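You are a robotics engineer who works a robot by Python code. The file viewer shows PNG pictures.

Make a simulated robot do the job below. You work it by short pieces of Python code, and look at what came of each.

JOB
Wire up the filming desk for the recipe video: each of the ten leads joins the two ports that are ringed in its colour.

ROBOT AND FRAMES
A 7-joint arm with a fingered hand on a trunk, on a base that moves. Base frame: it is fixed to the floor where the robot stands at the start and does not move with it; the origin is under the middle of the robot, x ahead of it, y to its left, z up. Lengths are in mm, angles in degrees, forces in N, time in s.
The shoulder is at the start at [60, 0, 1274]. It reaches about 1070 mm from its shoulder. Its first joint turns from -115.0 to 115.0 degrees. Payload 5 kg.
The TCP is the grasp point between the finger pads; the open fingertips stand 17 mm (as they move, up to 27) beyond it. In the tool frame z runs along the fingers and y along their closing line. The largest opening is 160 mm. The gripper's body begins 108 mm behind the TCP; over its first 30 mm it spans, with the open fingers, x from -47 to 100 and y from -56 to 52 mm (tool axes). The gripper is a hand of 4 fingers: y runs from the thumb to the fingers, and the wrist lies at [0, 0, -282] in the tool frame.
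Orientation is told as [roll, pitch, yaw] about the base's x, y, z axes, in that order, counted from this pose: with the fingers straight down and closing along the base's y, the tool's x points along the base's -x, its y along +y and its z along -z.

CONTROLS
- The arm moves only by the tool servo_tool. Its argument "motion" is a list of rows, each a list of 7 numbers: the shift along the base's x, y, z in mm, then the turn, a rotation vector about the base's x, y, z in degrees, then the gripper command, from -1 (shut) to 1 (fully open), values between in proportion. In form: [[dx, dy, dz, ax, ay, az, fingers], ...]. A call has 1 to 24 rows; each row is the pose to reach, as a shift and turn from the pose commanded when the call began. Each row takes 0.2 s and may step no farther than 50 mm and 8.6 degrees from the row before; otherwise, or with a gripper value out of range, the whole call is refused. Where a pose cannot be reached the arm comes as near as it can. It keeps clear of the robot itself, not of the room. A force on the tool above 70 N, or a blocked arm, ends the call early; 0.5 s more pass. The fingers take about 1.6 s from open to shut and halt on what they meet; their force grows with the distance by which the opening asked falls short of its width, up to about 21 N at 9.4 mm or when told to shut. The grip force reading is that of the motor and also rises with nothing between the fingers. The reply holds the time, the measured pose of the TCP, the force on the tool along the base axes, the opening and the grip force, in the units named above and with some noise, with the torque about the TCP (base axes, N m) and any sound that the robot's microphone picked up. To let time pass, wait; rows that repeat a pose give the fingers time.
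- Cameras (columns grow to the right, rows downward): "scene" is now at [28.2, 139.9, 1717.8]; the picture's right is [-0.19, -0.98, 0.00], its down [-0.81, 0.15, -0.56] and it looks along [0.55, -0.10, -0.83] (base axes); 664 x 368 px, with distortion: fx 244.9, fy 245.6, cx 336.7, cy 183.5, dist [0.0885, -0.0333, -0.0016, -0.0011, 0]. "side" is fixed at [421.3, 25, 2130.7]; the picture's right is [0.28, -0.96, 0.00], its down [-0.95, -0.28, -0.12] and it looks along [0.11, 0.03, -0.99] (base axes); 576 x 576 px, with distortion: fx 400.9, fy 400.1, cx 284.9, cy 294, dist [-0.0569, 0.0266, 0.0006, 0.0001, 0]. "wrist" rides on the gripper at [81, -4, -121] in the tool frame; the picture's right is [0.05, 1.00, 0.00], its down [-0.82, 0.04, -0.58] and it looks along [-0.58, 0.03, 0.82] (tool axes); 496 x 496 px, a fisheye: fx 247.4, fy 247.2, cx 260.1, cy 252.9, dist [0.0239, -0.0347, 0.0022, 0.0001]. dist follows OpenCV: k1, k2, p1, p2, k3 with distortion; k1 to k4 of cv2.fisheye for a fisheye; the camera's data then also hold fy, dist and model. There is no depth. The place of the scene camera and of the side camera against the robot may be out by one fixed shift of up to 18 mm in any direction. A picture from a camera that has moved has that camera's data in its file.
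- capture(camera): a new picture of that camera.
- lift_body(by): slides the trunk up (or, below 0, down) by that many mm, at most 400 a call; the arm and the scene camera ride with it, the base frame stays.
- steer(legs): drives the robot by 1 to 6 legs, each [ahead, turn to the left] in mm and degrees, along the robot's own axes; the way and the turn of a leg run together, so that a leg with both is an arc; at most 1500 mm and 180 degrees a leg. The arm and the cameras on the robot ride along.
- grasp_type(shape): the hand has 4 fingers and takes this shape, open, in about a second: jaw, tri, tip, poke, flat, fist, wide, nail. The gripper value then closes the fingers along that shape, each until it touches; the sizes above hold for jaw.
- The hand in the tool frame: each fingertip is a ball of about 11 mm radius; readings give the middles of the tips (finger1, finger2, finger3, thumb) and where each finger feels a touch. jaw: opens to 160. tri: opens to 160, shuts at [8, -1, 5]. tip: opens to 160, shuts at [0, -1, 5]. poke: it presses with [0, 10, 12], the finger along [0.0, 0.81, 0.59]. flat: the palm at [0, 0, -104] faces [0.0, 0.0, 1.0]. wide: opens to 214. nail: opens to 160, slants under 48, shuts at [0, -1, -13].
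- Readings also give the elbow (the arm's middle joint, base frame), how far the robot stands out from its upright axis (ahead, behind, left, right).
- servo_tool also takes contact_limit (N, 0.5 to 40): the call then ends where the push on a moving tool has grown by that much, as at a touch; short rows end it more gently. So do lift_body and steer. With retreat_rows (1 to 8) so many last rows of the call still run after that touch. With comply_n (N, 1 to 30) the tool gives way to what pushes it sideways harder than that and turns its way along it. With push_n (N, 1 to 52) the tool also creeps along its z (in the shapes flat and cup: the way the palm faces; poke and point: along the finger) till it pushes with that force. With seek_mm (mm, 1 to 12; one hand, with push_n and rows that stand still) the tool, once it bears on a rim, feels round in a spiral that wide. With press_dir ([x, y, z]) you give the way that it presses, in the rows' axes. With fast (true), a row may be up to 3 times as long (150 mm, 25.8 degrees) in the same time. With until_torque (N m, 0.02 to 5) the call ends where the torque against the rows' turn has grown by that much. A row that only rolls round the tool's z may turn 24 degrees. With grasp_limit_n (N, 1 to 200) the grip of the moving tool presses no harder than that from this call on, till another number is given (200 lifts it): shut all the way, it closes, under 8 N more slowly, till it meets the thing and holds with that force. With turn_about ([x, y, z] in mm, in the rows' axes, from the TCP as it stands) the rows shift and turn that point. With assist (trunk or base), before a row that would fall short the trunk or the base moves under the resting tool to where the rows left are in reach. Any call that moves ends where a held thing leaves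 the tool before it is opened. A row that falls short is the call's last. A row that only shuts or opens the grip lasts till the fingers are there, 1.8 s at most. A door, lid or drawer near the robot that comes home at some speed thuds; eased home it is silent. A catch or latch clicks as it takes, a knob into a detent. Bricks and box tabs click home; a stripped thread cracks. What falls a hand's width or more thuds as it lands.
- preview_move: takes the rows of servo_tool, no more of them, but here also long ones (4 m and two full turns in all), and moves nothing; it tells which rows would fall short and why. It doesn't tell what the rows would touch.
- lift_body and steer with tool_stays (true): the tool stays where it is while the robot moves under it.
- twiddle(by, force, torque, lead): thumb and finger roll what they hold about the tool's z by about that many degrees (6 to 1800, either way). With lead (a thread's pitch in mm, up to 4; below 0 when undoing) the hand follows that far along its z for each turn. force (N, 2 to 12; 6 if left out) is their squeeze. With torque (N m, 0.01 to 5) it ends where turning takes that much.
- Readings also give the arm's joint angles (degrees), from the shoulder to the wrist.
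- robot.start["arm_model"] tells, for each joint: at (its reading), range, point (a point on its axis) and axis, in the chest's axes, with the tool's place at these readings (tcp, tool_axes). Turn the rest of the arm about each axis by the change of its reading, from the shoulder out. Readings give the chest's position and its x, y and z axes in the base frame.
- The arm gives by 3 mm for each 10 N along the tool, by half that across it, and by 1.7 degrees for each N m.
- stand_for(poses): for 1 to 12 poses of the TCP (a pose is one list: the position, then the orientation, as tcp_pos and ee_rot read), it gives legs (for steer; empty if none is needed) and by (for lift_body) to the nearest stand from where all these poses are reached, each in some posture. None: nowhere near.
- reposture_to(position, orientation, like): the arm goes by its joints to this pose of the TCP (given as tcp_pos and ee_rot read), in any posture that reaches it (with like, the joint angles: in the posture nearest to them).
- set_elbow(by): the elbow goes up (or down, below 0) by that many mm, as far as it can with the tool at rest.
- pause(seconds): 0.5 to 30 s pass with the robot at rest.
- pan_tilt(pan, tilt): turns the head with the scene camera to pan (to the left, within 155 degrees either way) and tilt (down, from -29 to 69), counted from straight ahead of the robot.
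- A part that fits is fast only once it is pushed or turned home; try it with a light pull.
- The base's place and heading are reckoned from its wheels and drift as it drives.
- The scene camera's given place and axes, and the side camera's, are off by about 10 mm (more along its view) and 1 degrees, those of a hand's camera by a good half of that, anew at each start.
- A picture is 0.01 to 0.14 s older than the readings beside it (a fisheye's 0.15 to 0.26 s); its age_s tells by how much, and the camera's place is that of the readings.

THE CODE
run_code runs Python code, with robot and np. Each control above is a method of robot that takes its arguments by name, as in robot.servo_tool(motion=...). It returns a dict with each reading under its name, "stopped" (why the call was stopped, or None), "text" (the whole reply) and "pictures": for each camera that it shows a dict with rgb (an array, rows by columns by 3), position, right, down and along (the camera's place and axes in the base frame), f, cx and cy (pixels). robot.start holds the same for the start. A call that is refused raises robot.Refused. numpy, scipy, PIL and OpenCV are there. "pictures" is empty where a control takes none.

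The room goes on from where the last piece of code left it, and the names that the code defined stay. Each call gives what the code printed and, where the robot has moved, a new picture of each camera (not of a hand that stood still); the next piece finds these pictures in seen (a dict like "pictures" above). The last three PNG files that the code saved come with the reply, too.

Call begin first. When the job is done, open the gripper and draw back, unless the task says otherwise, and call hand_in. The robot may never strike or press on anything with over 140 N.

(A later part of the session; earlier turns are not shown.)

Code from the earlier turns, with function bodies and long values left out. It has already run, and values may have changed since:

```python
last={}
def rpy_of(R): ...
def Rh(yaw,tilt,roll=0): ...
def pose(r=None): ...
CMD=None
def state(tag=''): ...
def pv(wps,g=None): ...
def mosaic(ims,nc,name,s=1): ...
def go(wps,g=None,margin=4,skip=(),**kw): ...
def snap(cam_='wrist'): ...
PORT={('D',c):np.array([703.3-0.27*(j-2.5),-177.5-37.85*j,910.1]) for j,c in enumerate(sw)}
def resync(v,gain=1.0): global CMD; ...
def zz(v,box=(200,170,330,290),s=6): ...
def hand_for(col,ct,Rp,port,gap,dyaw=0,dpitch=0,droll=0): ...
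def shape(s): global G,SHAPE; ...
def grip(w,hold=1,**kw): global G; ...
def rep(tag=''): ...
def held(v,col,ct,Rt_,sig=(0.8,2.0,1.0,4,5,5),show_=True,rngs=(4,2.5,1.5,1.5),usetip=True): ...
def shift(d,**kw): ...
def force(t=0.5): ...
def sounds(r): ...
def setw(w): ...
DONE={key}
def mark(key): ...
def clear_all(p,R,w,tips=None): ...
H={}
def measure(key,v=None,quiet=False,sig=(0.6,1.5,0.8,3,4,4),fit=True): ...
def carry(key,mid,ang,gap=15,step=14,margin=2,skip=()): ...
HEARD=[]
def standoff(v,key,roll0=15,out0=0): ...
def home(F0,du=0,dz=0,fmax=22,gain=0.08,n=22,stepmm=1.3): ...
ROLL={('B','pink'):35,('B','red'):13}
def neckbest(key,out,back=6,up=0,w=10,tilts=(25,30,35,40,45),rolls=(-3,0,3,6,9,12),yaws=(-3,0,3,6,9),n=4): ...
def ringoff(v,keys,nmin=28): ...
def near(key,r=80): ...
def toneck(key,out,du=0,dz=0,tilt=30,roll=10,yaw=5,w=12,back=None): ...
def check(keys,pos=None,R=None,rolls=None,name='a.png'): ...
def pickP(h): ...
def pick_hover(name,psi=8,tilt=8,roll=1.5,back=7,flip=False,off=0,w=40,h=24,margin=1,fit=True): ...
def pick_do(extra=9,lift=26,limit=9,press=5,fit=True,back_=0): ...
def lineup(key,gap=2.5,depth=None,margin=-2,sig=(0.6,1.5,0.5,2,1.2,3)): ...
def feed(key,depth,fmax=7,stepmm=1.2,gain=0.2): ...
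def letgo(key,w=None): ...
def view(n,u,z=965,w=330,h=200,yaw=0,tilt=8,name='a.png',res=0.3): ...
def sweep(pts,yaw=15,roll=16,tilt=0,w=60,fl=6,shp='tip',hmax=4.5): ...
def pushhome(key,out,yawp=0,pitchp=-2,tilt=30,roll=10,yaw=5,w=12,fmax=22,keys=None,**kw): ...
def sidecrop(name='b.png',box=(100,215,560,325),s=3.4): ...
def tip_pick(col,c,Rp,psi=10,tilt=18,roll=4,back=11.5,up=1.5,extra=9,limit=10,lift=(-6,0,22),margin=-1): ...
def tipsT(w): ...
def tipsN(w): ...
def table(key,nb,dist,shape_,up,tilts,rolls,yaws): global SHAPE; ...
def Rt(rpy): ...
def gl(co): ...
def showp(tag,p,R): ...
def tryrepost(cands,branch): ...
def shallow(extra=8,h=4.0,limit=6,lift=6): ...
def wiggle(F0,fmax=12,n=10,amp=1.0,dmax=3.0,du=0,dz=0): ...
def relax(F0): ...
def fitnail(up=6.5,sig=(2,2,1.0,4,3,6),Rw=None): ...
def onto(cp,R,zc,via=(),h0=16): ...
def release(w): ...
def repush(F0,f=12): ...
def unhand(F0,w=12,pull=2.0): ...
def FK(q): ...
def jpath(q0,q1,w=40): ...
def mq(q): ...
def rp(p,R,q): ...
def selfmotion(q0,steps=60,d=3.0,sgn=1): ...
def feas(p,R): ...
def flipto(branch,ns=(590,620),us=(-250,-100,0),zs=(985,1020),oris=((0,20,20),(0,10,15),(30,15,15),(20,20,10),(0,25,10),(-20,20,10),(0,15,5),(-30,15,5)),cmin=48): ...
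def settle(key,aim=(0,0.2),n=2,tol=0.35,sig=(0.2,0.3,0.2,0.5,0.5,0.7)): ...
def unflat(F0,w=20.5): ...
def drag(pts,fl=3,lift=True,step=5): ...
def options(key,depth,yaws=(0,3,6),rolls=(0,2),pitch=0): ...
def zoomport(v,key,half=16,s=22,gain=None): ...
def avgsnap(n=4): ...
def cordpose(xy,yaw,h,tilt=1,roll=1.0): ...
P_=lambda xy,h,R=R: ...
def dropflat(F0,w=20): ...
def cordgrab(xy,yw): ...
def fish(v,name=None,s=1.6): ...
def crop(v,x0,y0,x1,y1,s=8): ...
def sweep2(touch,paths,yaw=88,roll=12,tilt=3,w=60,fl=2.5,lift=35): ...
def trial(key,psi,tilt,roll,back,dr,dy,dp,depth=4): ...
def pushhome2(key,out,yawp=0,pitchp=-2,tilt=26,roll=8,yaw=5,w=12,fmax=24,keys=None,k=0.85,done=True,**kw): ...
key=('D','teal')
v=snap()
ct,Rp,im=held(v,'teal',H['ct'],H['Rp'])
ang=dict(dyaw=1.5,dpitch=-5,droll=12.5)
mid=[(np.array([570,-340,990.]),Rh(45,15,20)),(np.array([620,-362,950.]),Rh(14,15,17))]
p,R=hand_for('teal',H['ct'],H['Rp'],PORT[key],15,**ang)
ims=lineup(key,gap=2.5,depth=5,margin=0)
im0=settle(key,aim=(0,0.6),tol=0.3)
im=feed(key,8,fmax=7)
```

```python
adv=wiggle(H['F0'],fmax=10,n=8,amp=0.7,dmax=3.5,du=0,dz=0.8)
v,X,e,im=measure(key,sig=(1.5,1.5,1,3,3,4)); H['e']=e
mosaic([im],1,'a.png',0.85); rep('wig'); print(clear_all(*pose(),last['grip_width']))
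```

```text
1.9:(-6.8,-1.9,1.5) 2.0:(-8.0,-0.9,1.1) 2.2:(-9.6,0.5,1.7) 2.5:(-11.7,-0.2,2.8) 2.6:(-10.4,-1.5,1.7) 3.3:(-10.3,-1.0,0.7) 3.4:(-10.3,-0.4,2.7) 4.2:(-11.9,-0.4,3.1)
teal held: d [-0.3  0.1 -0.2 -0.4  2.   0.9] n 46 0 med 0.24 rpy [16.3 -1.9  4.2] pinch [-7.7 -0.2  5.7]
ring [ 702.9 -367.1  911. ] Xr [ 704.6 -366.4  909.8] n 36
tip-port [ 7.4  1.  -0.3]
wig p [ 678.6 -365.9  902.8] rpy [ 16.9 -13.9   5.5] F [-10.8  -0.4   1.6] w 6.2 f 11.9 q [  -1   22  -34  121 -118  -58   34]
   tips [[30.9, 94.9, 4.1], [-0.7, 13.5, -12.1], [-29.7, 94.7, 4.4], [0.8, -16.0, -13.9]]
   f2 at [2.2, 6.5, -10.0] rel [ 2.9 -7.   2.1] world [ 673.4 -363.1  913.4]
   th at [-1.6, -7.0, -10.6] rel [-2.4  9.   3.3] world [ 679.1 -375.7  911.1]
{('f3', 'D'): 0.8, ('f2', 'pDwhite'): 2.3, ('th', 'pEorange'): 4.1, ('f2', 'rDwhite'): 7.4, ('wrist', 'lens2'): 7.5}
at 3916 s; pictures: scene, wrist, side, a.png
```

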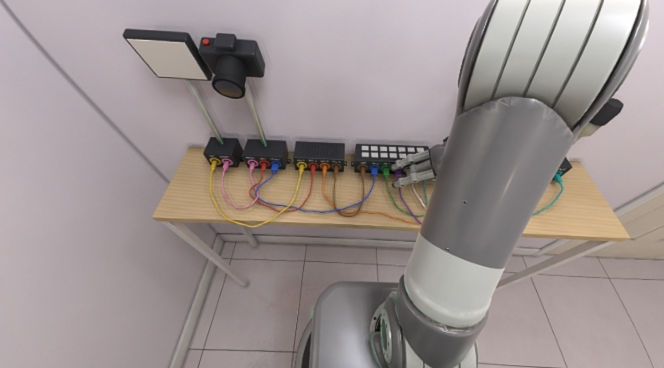

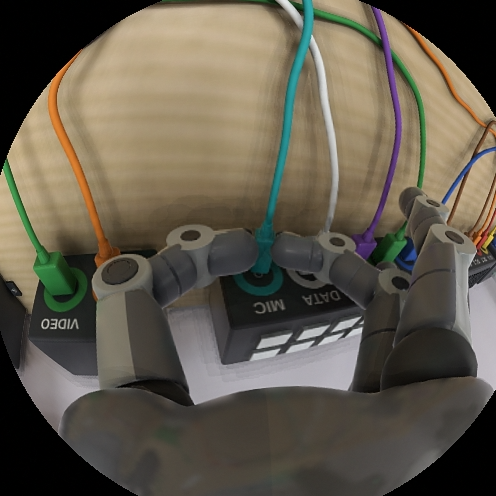

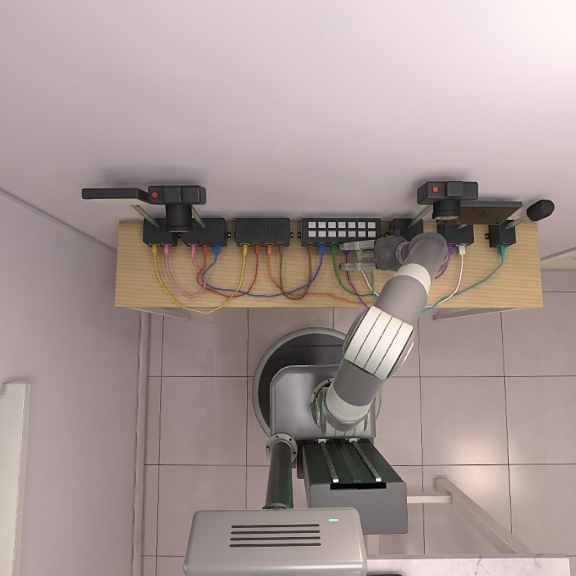

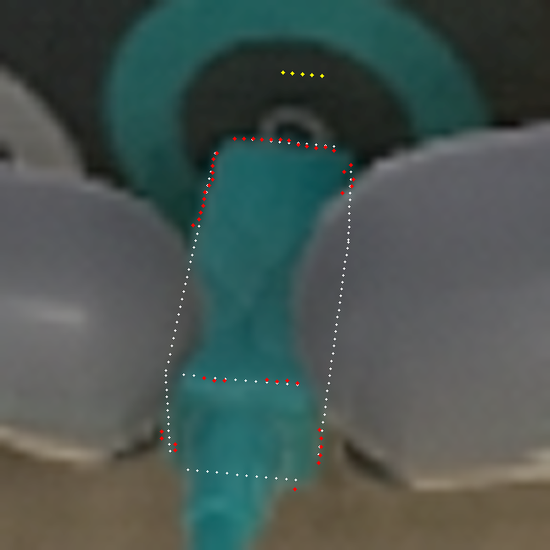

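```python
relax(H['F0'])
for w in (10,13,17): print(w,clear_all(*pose(),w))
grip(12.5,hold=2); rep('open'); print(force().round(1))
zt=-CMD[1][:,2]
r=go([(CMD[0]+zt*7+[-2,0,2],CMD[1]),(CMD[0]+zt*12+[-14,0,24],CMD[1])],step=3,margin=None,check=False,contact_limit=3); v=snap(); resync(v,0.8); state('off'); sounds(last)
mosaic([zz(v,(190,215,330,345),5)],1,'a.png')
```

```text
relaxed [-0.9  0.6  0.6]
10 {('f3', 'D'): 1.1, ('f2', 'pDwhite'): 2.6, ('th', 'pEorange'): 4.0, ('f2', 'rDwhite'): 7.5, ('th', 'rEorange'): 7.9}
13 {('f3', 'D'): 1.1, ('f2', 'pDwhite'): 2.6, ('th', 'pEorange'): 3.4, ('th', 'rEorange'): 7.3, ('f2', 'rDwhite'): 7.5}
17 {('f3', 'D'): 1.1, ('f2', 'pDwhite'): 2.6, ('th', 'pEorange'): 2.6, ('th', 'rEorange'): 6.5, ('f2', 'rDwhite'): 7.5}
open p [ 677.8 -365.8  902.4] rpy [ 16.7 -13.9   5.4] F [-0.5  0.3  0.7] w 10.9 f 0.0 q [  -1   22  -34  122 -118  -58   33]
   tips [[30.9, 94.9, 4.1], [-0.2, 16.0, -10.9], [-29.7, 94.7, 4.4], [0.5, -19.4, -14.0]]
   f2 at [1.4, 5.8, -10.3] rel [  1.6 -10.2   0.6] world [ 673.4 -363.6  913.3]
[0.6 0.5 0.3]
off p [ 661.3 -368.8  938.3] rpy [ 16.7 -13.9   5.4] F [-0.1 -0.4  0.4] w 11.7 f 0.1 q [  -2   16  -36  122 -123  -61   39]
at 3923 s; pictures: scene, wrist, side, a.png
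```

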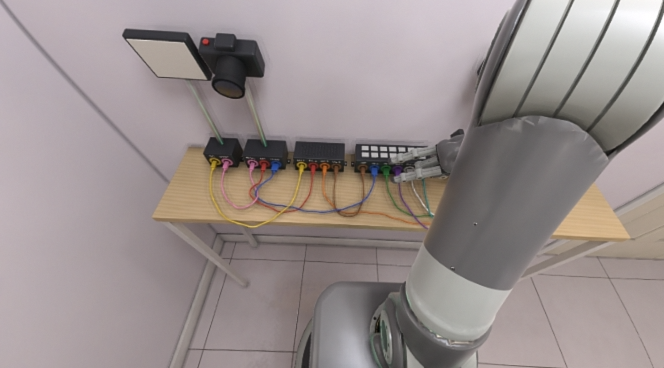

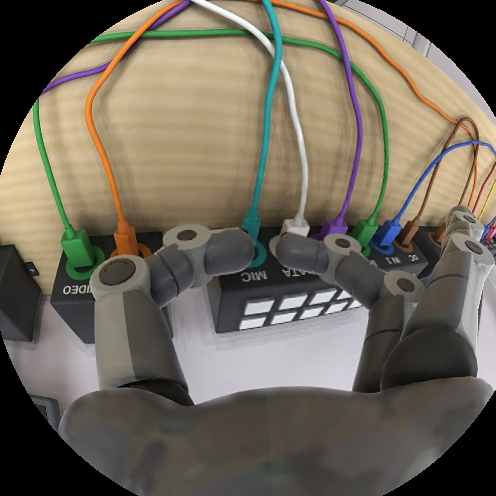

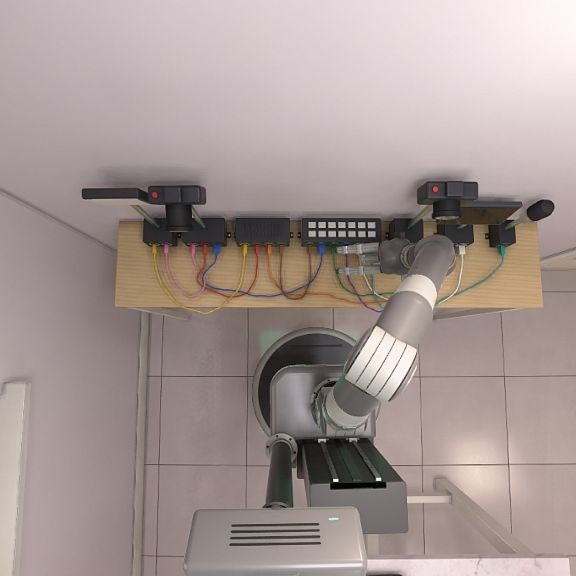

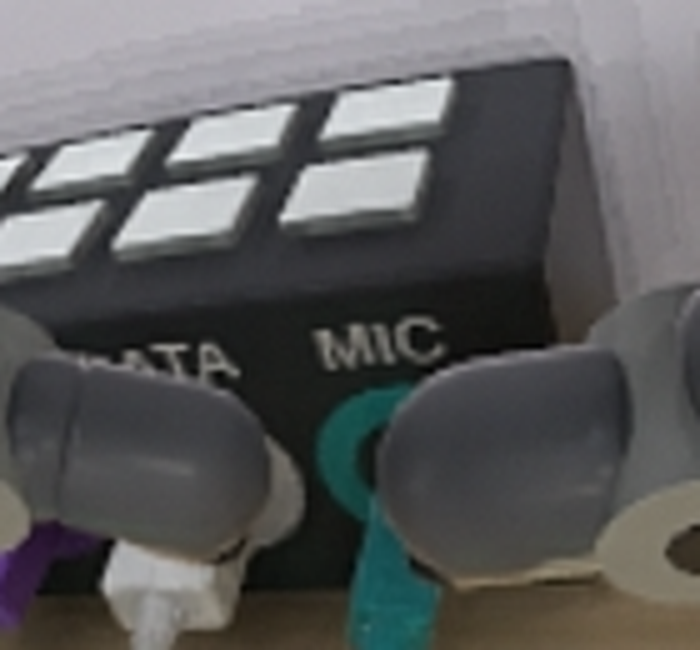

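```python
go([(np.array([640,-368,965.]),Rh(3,20,8))],margin=1); shape('tip'); 
v=check([key,('D','white')],pos=[650,-368,958.],R=Rh(0,23,3))
```

```text
('D', 'teal') ring [ 702.9 -366.9  909.8] [ 701.5 -367.   910.9] 57  teal stands off 4.1 roll,pitch,yaw [-22.6  -3.4   1.3] dy,dz [-0.3 -0. ] n 95
('D', 'white') ring [ 703.2 -328.9  909.9] [ 700.7 -329.6  911.7] 41  white stands off 0.1 roll,pitch,yaw [-1.1 -3.9  1.1] dy,dz [-0. -0.] n 124
at 3928 s; pictures: scene, wrist, side, a.png
```

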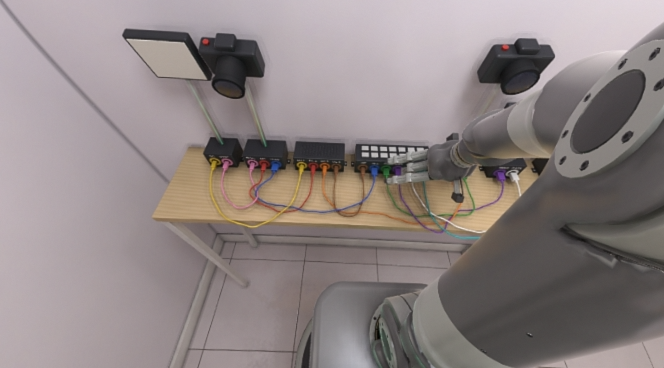

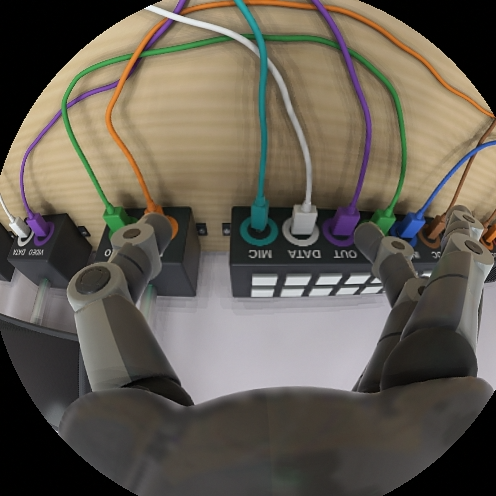

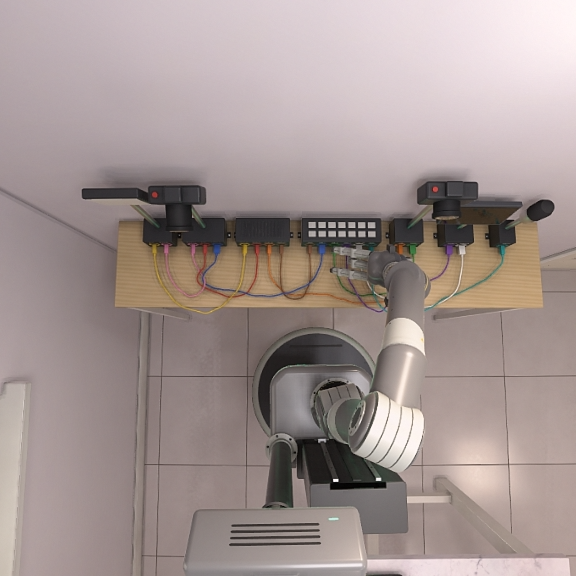

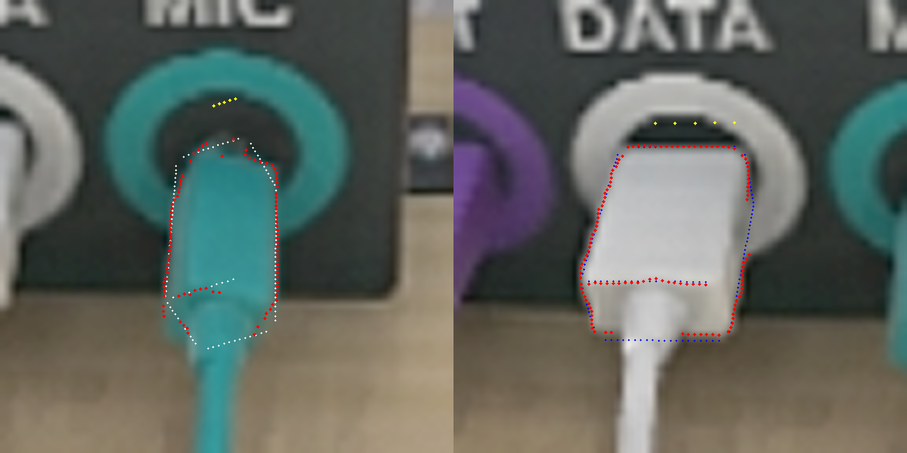

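```python
ims=[]
for r0,o0 in ((16,5.5),(22,6)):
    o=standoff(v,key,r0,o0); ims.append(o[2])
mosaic(ims,2,'a.png',0.8)
res=neckbest(key,5.5,back=6.5,up=-2,w=11,n=6)
```

```text
('D', 'teal') ring [ 702.9 -366.9  909.8] [ 701.5 -367.   910.9] 57  teal stands off 6.1 roll,pitch,yaw [26.7 -2.   1.3] dy,dz [-0.   0.1] n 110
('D', 'teal') ring [ 702.9 -366.9  909.8] [ 701.5 -367.   910.9] 57  teal stands off 6.1 roll,pitch,yaw [27.4 -2.   1.3] dy,dz [-0.   0.1] n 110
(9.7, 45, 12, 9, [(9.7, ('f2', 'pDwhite'), 'h'), (9.8, ('f2', 'rDwhite'), 's'), (10.0, ('f2', 'pDwhite'), 's')])
(9.5, 40, 12, 9, [(9.5, ('f2', 'rDwhite'), 's'), (9.6, ('f2', 'pDwhite'), 'h'), (9.9, ('f2', 'pDwhite'), 's')])
(9.1, 35, 12, 9, [(9.1, ('f2', 'pDwhite'), 'h'), (9.1, ('f2', 'rDwhite'), 's'), (9.8, ('f2', 'pDwhite'), 's')])
(8.8, 45, 12, 6, [(8.8, ('f2', 'rDwhite'), 's'), (9.1, ('f2', 'pDwhite'), 'h'), (9.2, ('f2', 'pDwhite'), 's')])
(8.7, 40, 9, 9, [(8.7, ('f2', 'rDwhite'), 's'), (8.9, ('f2', 'pDwhite'), 'h'), (9.1, ('f2', 'rDwhite'), 'h')])
(8.6, 30, 12, 9, [(8.6, ('f2', 'pDwhite'), 'h'), (8.7, ('f2', 'rDwhite'), 's'), (9.4, ('f2', 'rDwhite'), 'h')])
at 3928 s; pictures: a.png
```

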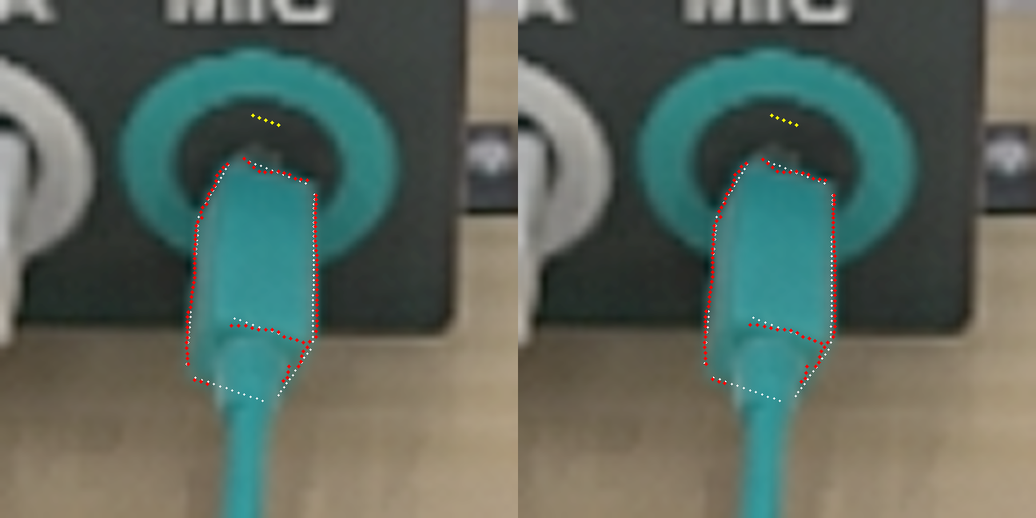

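```python
ROLL[key]=25; setw(40)
ok=pushhome2(key,6.0,yawp=1.3,pitchp=-2,tilt=30,roll=9,yaw=4,w=12,fmax=25,done=False); print(ok,HEARD[-2:]); rep('pushed')
```

```text
rings 1 [-0.2 -0.6 -0.4]
at neck p [ 660.  -368.9  914.3] rpy [  8.8 -30.2   3.6] F [ 0.4 -0.3 -0.4] w 12.7 f 0.1 q [ -4  11 -38 139 -99 -38   0]
neck w 5.7 F [-1.  -2.9  0.4]
   >> heard: snap
heard: snap
0.0:(-3.0,-2.8,0.3) 0.3:(-5.1,-3.1,-0.1) 1.2:(-7.6,-3.5,0.1) 2.1:(-8.4,-3.3,0.0) 2.9:(-10.2,-3.8,0.0) 3.9:(-8.3,-3.4,0.6) 6.7:(-8.2,-3.5,0.4)* 6.8:(-11.1,-3.3,0.2) 7.2:(-14.9,-4.0,0.5)
True [(None, 'heard: snap'), (None, 'heard: snap')]
pushed p [ 667.7 -367.9  913.7] rpy [  8.8 -30.    3.4] F [-14.5  -3.6   0.4] w 5.8 f 20.5 q [ -4  12 -37 138 -99 -38   2]
   tips [[30.8, 94.6, 4.4], [-0.8, 11.3, 4.5], [-30.2, 94.3, 4.2], [-0.6, -14.3, 3.4]]
   f2 at [-0.8, 3.7, 4.8] rel [ 0.  -7.6  0.3] world [ 670.2 -363.4  910.5]
   th at [-4.7, -5.4, 6.3] rel [-4.1  8.9  2.9] world [ 675.5 -371.9  909.9]
at 3951 s; pictures: scene, wrist, side, b.png
```

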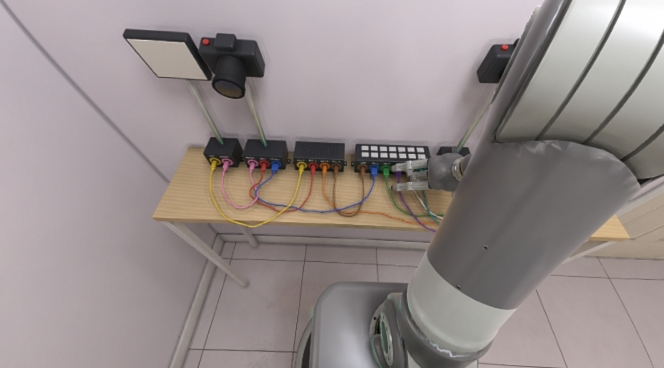

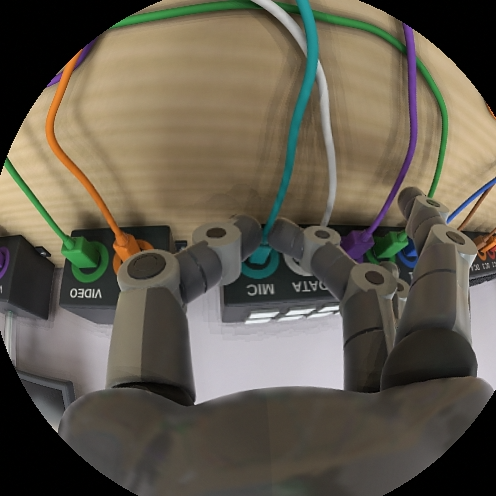

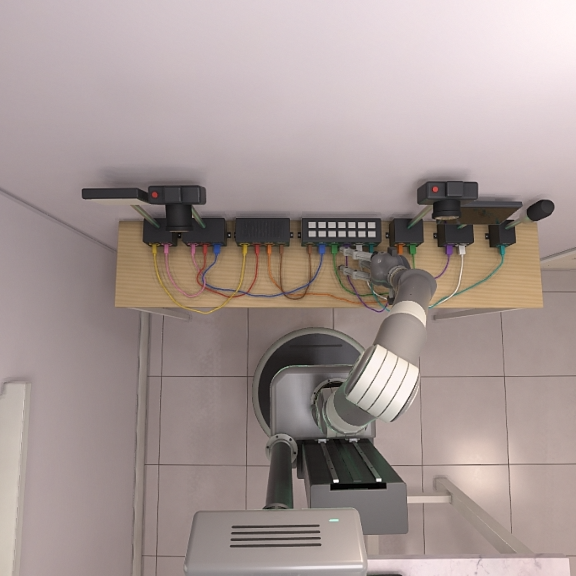

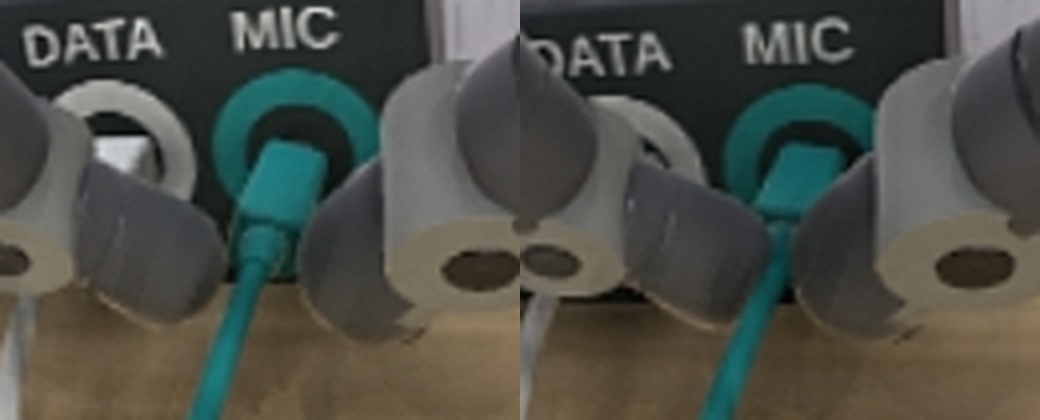

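```python
unhand(H['F0']); mark(key)
v=check([key,('D','white'),('D','purple')],pos=[650,-335,958.],R=Rh(0,22,3)); print(len(DONE))
```

```text
pull 0.0:-0.3 -0.2:2.1
repush [-12.6  -3.8   0.6]
relaxed [-0.3 -1.9  0.1]
('D', 'teal') ring [ 702.9 -367.5  909.6] [ 701.4 -367.4  910.7] 57  teal stands off -0.0 roll,pitch,yaw [19.2 -1.2 -0.3] dy,dz [-0.1  0.1] n 108
('D', 'white') ring [ 703.2 -329.6  909.7] [ 701.  -329.8  911.4] 36  white stands off 0.6 roll,pitch,yaw [-0.9 -3.6  2.1] dy,dz [ 0.1 -0. ] n 138
('D', 'purple') ring [ 703.5 -291.7  909.9] [ 702.1 -292.1  911. ] 46  purple stands off 0.8 roll,pitch,yaw [-4.4 -3.1 -1.8] dy,dz [0.1 0.1] n 124
20
at 3968 s; pictures: scene, wrist, side, a.png
```

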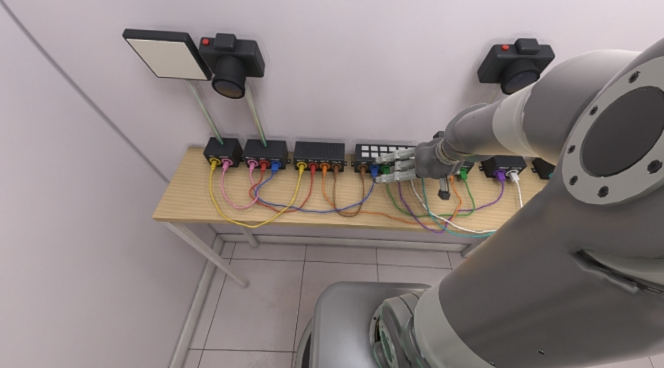

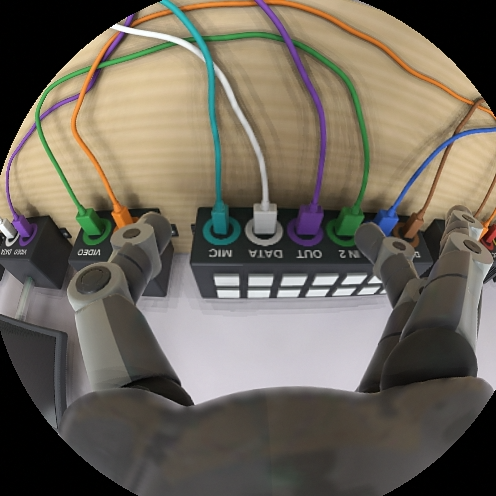

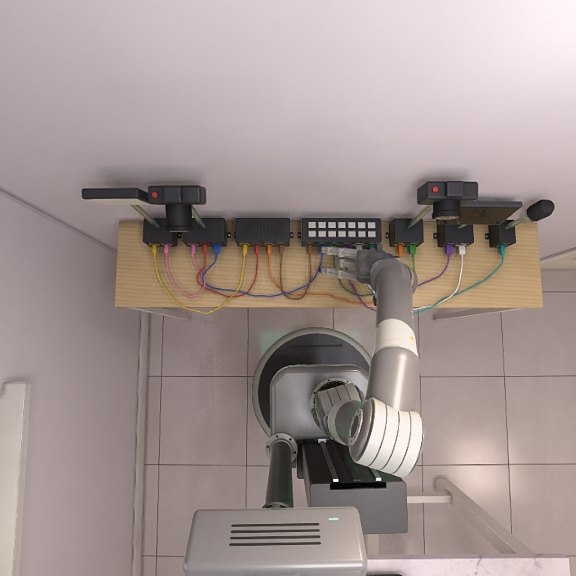

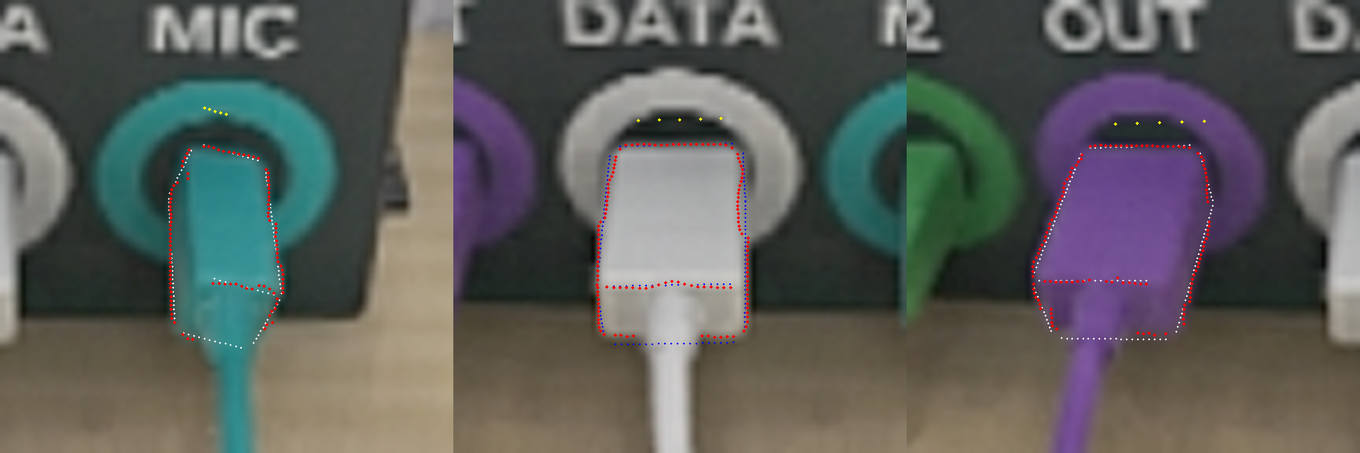

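```python
print({k:PORT[k].round(1).tolist() for k in PORT}); print(ROLL)
go([(np.array([635,-400,965.]),Rh(0,26,3))],margin=1)
v=check([('E','orange'),('E','green')],pos=[648,-478,958.],R=Rh(0,27,2),name='a.png')
v=check([('F','purple'),('F','white')],pos=[648,-632,958.],R=Rh(0,27,2),name='b.png'); state()
```

```text
{('D', 'brown'): [704.3, -177.5, 910.1], ('D', 'blue'): [704.0, -215.4, 910.1], ('D', 'green'): [703.7, -253.2, 910.1], ('D', 'purple'): [703.5, -291.0, 910.1], ('D', 'white'): [703.2, -328.9, 910.1], ('D', 'teal'): [702.9, -366.8, 910.1], ('E', 'orange'): [702.2, -457.8, 909.7], ('E', 'green'): [702.0, -495.8, 909.7], ('F', 'purple'): [701.1, -613.5, 909.7], ('F', 'white'): [700.8, -651.5, 909.7], ('G', 'teal'): [699.9, -782.3, 909.7], ('A', 'yellow'): [707.8, 307.0, 909.7], ('A', 'pink'): [707.5, 269.0, 909.7], ('B', 'pink'): [706.9, 185.8, 909.7], ('B', 'red'): [706.7, 148.0, 909.7], ('B', 'blue'): [706.4, 110.3, 909.7], ('C', 'yellow'): [705.8, 26.0, 909.7], ('C', 'red'): [705.5, -12.0, 909.7], ('C', 'orange'): [705.2, -50.0, 909.7], ('C', 'brown'): [704.9, -88.0, 909.7]}
{('B', 'pink'): 37, ('B', 'red'): 14, ('B', 'blue'): 4, ('A', 'yellow'): 6, ('A', 'pink'): 13, ('C', 'yellow'): 34, ('C', 'red'): 12, ('F', 'purple'): -4, ('C', 'orange'): 8, ('C', 'brown'): 14, ('D', 'brown'): 7, ('D', 'blue'): -3, ('D', 'green'): -3, ('D', 'purple'): -4, ('D', 'white'): -1, ('E', 'orange'): 18, ('E', 'green'): 0, ('F', 'white'): 1, ('D', 'teal'): 19}
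('E', 'orange') ring [ 702.2 -458.4  910.4] [ 701.2 -458.6  911.1] 58  orange stands off 0.6 roll,pitch,yaw [19.8 -3.3 -0.6] dy,dz [0.1 0. ] n 112
('E', 'green') ring [ 702.  -496.3  910.4] [ 699.9 -496.1  911.8] 44  green stands off 0.6 roll,pitch,yaw [ 3.3 -0.3  3.5] dy,dz [0.1 0. ] n 129
('F', 'purple') ring [ 701.1 -612.9  911. ] [ 700.1 -613.1  911.7] 46  purple stands off 1.7 roll,pitch,yaw [-4.2 -2.6 -2.5] dy,dz [0.1 0.1] n 116
('F', 'white') ring [ 700.8 -650.7  910.9] [ 700.4 -650.7  911.2] 37  white stands off 0.5 roll,pitch,yaw [ 2.2 -2.7  2.6] dy,dz [-0.2 -0. ] n 137
 p [ 650.1 -633.9  959.6] rpy [  2.2 -27.1  -0.2] F [-0.1  0.1  0. ] w 119.4 f 0.1 q [  17   27  -46  110 -105  -61   11]
at 3973 s; pictures: scene, wrist, side, a.png, b.png
```

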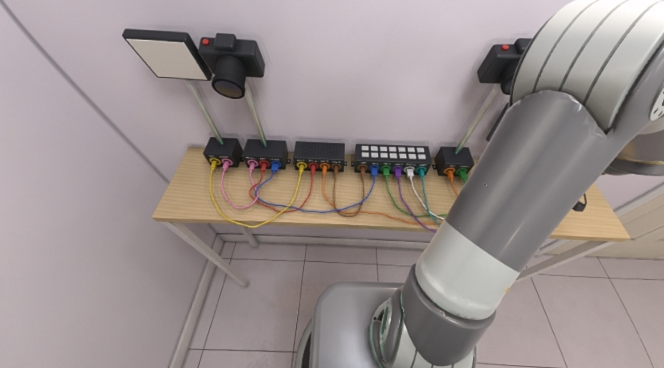

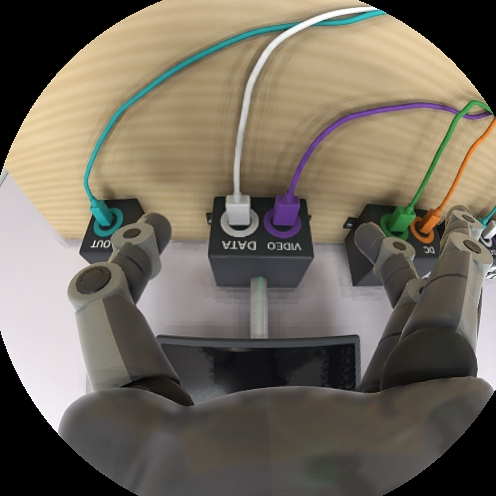

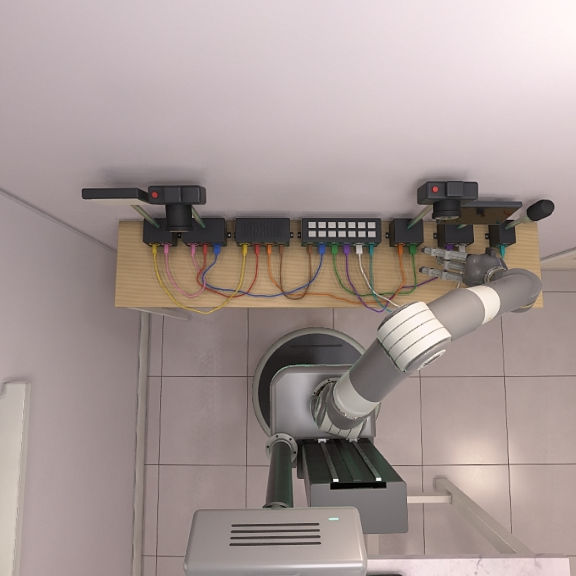

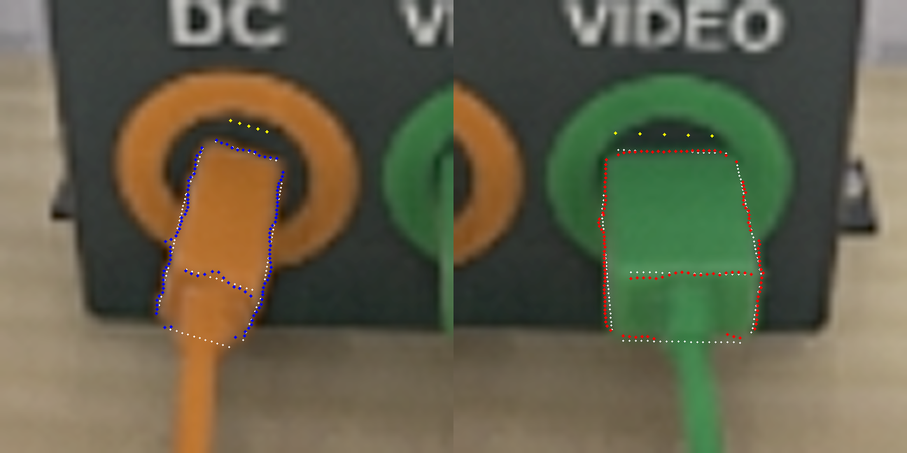

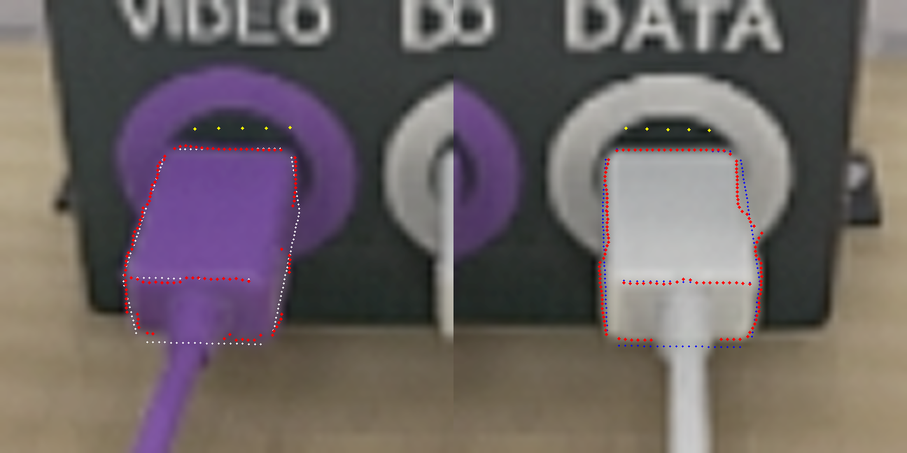

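```python
kg=('G','teal')
p=np.array([645,-775,958.]); R=Rh(0,25,0); print(feas(p,R),pv([(p,R)]))
v=check([kg],pos=p,R=R,rolls=[15],name='a.png'); state()
for r0 in (-20,0,30): standoff(v,kg,r0)
res=neckbest(('F','purple'),1.5,back=8.5,up=-1.5,w=12,n=6)
```

```text
{1: np.float64(8.24187564762201), -1: np.float64(48.01292044780004)} (4, 'every row is in reach')
('G', 'teal') ring [ 699.9 -782.4  910.1] [ 698.  -782.3  911.5] 58  teal stands off -0.1 roll,pitch,yaw [ 8.3 -1.  -0.3] dy,dz [0.2 0. ] n 111
 p [ 645.1 -775.1  957.3] rpy [  0.1 -24.9  -0.3] F [-0.  -0.5 -0.1] w 119.4 f 0.0 q [  33   42  -43   87 -101  -74   16]
('G', 'teal') ring [ 699.9 -782.4  910.1] [ 698.  -782.3  911.5] 58  teal stands off -0.3 roll,pitch,yaw [-7.4 -1.1 -0.9] dy,dz [-0.2  0. ] n 111
('G', 'teal') ring [ 699.9 -782.4  910.1] [ 698.  -782.3  911.5] 58  teal stands off 0.2 roll,pitch,yaw [ 1.3 -0.4 -0.4] dy,dz [0.  0.1] n 111
('G', 'teal') ring [ 699.9 -782.4  910.1] [ 698.  -782.3  911.5] 58  teal stands off -0.2 roll,pitch,yaw [ 9.3 -1.1 -0.4] dy,dz [0.2 0. ] n 112
(3.3, 45, 6, -3, [(3.3, ('th', 'rFwhite'), 's'), (3.4, ('th', 'pFwhite'), 's'), (4.1, ('f1', 'table'), 'h')])
(3.0, 40, 6, -3, [(3.0, ('th', 'rFwhite'), 's'), (3.4, ('th', 'pFwhite'), 's'), (5.8, ('f3', 'E'), 'h')])
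(2.8, 40, 3, 0, [(2.8, ('f1', 'table'), 'h'), (3.0, ('th', 'rFwhite'), 's'), (3.2, ('th', 'pFwhite'), 's')])
(2.7, 35, 3, 0, [(2.7, ('th', 'rFwhite'), 's'), (3.2, ('th', 'pFwhite'), 's'), (5.2, ('f1', 'table'), 'h')])
(2.7, 35, 6, -3, [(2.7, ('th', 'rFwhite'), 's'), (3.4, ('f3', 'E'), 'h'), (3.4, ('th', 'pFwhite'), 's')])
(2.5, 40, 3, -3, [(2.5, ('f3', 'E'), 'h'), (2.8, ('f1', 'table'), 'h'), (3.8, ('th', 'pFwhite'), 's')])
at 3976 s; pictures: scene, wrist, side, a.png
```

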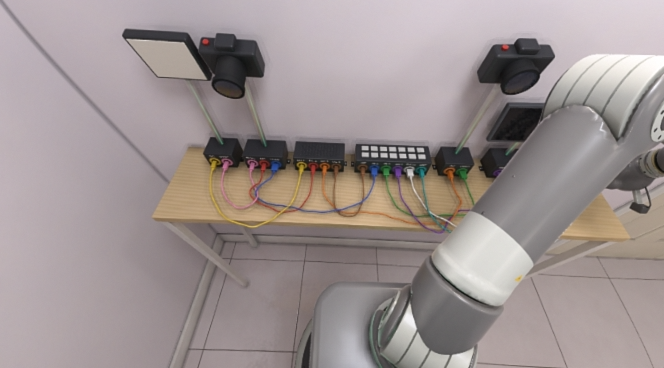

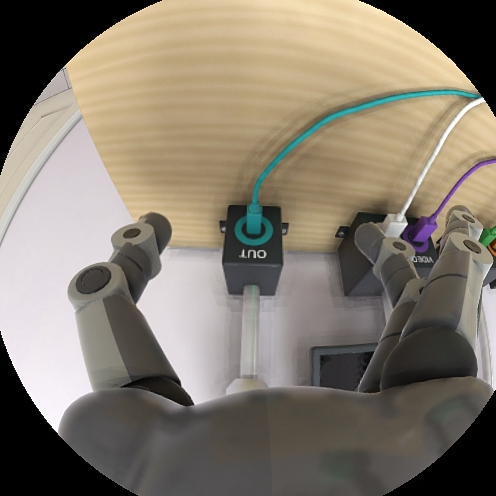

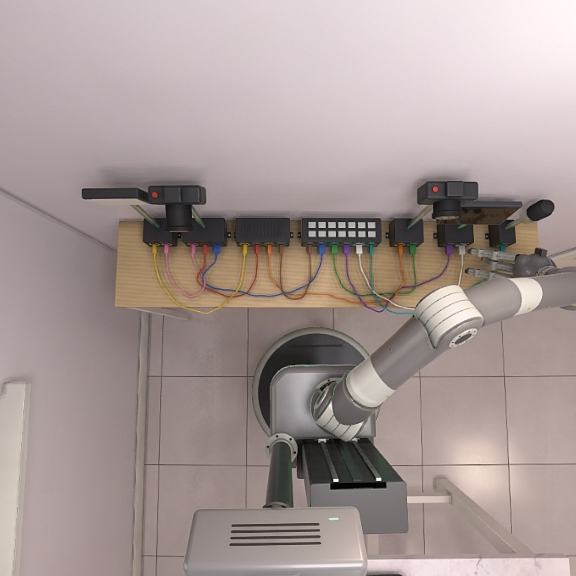

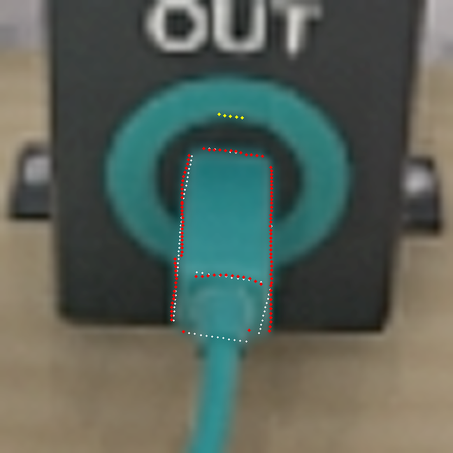

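```python
def reseat(key,out,yawp=0,pitchp=-2,fmax=16,keys=None,w=11,cpos=None,cR=None,**kw):
    setw(40)
    ok=pushhome2(key,out,yawp=yawp,pitchp=pitchp,w=w,fmax=fmax,done=False,**kw)
    if last['finger_force']>1:
        relax(H['F0']); grip(w,hold=1)
    shift([-5,0,6],step=3); shift([-8,0,24],step=8); v=snap(); resync(v,.8)
    return check(keys or [key],pos=cpos,R=cR)
go([(np.array([635,-625,962.]),Rh(-1,32,5))],margin=1)
v=reseat(('F','purple'),1.2,yawp=-2.5,pitchp=-2.6,tilt=40,roll=6,yaw=-2,keys=[('F','purple'),('F','white')],cpos=[648,-632,958.],cR=Rh(0,27,2))
```

```text
rings 1 [-0.6 -0.4  0.5]
   th at [-7.8, -10.8, 10.3] rel [-7.3  7.1  6.9] world [ 674.3 -620.3  909.6]
at neck p [ 661.4 -610.1  913.4] rpy [  6.1 -40.   -2.3] F [-0.7 -0.5  0.4] w 11.1 f 0.0 q [ 27  30 -37 119 -82 -62 -13]
neck w 3.2 F [-1.2 -0.1 -0.3]
-0.1:(-3.0,-0.0,-0.2) 0.1:(-4.7,0.8,-0.5) 0.3:(-6.6,1.1,0.2) 0.2:(-8.7,1.2,-0.3) 0.0:(-10.6,1.5,-0.5) 0.1:(-12.9,1.8,-0.0) 0.2:(-15.2,2.4,0.0) 0.3:(-17.5,2.2,-0.3)
relaxed [-1.7  0.3 -0.2]
('F', 'purple') ring [ 701.1 -613.7  909. ] [ 699.5 -613.9  910.1] 44  purple stands off 0.1 roll,pitch,yaw [-5.3 -1.3 -0.5] dy,dz [0.3 0.1] n 122
('F', 'white') ring [ 700.8 -651.6  909.1] [ 700.  -651.6  909.6] 37  white stands off 0.3 roll,pitch,yaw [ 0.8 -3.6  2.5] dy,dz [-0.2 -0. ] n 138
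at 4008 s; pictures: scene, wrist, side, b.png, a.png
```

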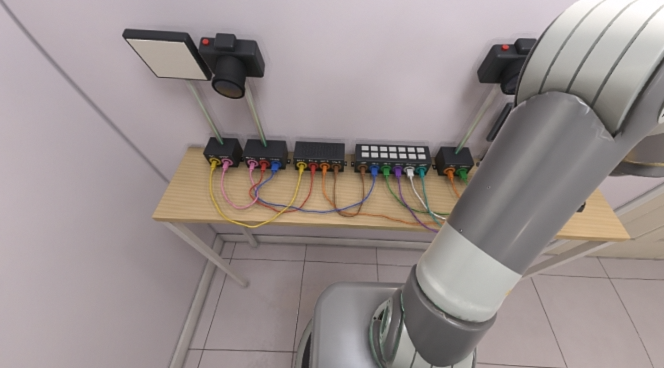

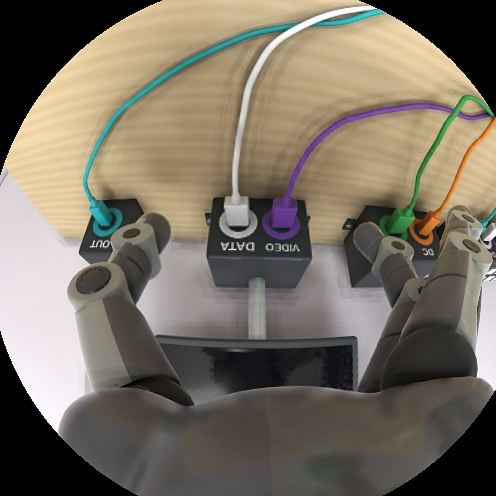

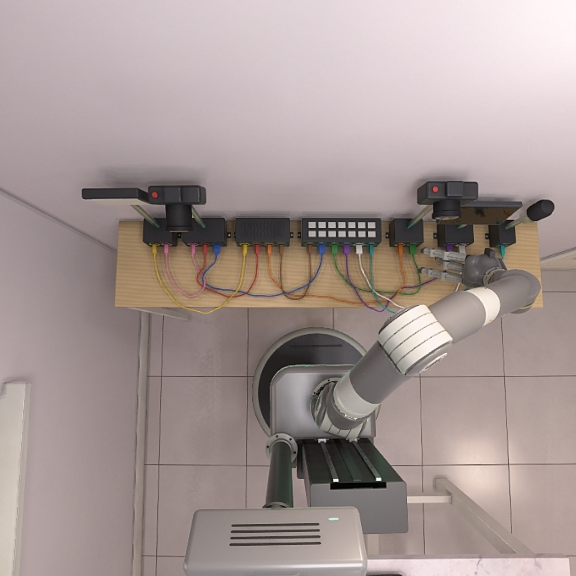

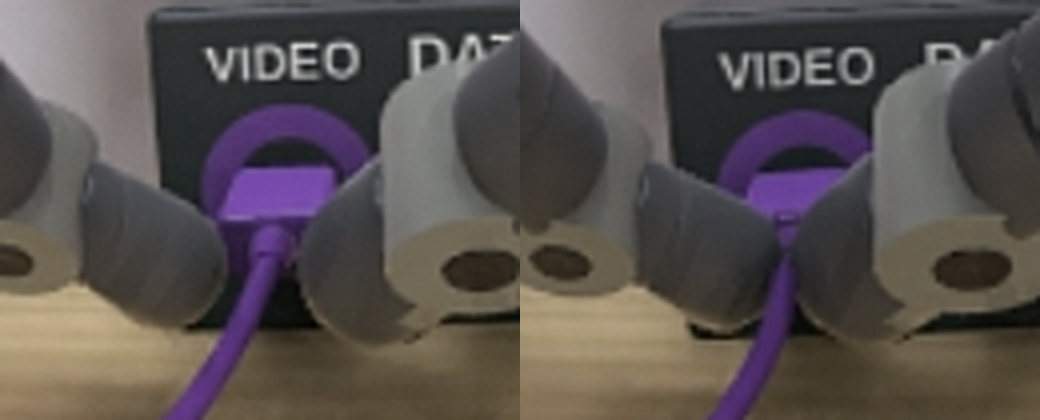

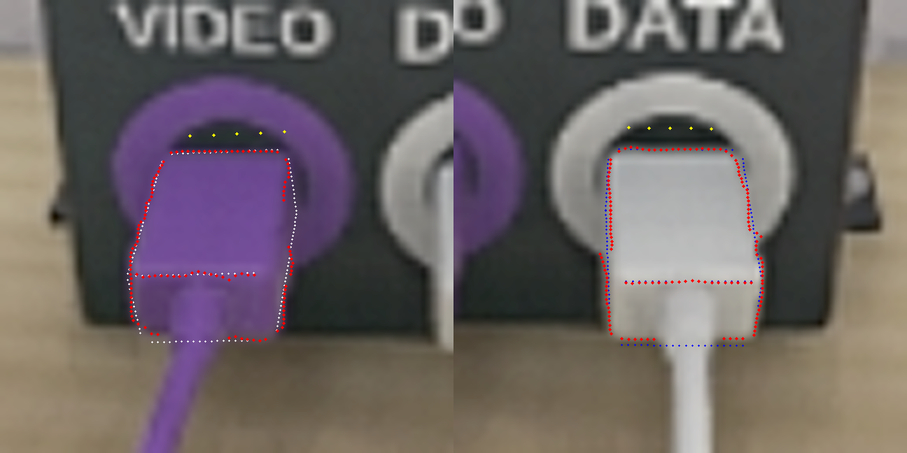

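```python
v=check([('E','orange'),('E','green')],pos=[648,-478,958.],R=Rh(0,27,2),name='a.png')
v=check([('D','green'),('D','purple')],pos=[650,-273,958.],R=Rh(0,22,3),name='b.png')
v=check([('D','brown'),('D','blue')],pos=[652,-197,958.],R=Rh(0,20,3),name='c.png'); state()
```

```text
('E', 'orange') ring [ 702.2 -458.1  910.5] [ 701.3 -458.2  911.2] 58  orange stands off 0.8 roll,pitch,yaw [19.9 -1.9 -0.1] dy,dz [0.1 0. ] n 112
('E', 'green') ring [ 702.  -495.9  910.3] [ 700.2 -495.8  911.5] 44  green stands off 1.1 roll,pitch,yaw [2.4 0.3 3.1] dy,dz [-0.1  0.1] n 127
('D', 'green') ring [ 703.7 -252.5  911.3] [ 701.5 -252.8  913. ] 46  green stands off 1.5 roll,pitch,yaw [-5.8 -0.8 -0.7] dy,dz [-0.1  0. ] n 121
('D', 'purple') ring [ 703.5 -290.3  911.4] [ 703.3 -290.3  911.5] 42  purple stands off 1.2 roll,pitch,yaw [-1.7 -1.6 -0.4] dy,dz [0.1 0.1] n 130
('D', 'brown') ring [ 704.3 -177.4  910.7] [ 704.4 -177.4  910.6] 56  brown stands off 0.7 roll,pitch,yaw [ 4.6 -1.7 -0.5] dy,dz [-0.1 -0. ] n 104
('D', 'blue') ring [ 704.  -215.3  910.7] [ 703.2 -215.3  911.4] 43  blue stands off 1.2 roll,pitch,yaw [-1.3 -0.9 -2.3] dy,dz [0.  0.1] n 134
 p [ 652.8 -198.2  959.2] rpy [  3.4 -19.9  -0.5] F [0.2 0.  0.2] w 120.0 f 0.0 q [  29   -3   32  138 -165  -28   95]
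at 4016 s; pictures: scene, wrist, side, a.png, b.png, c.png
```

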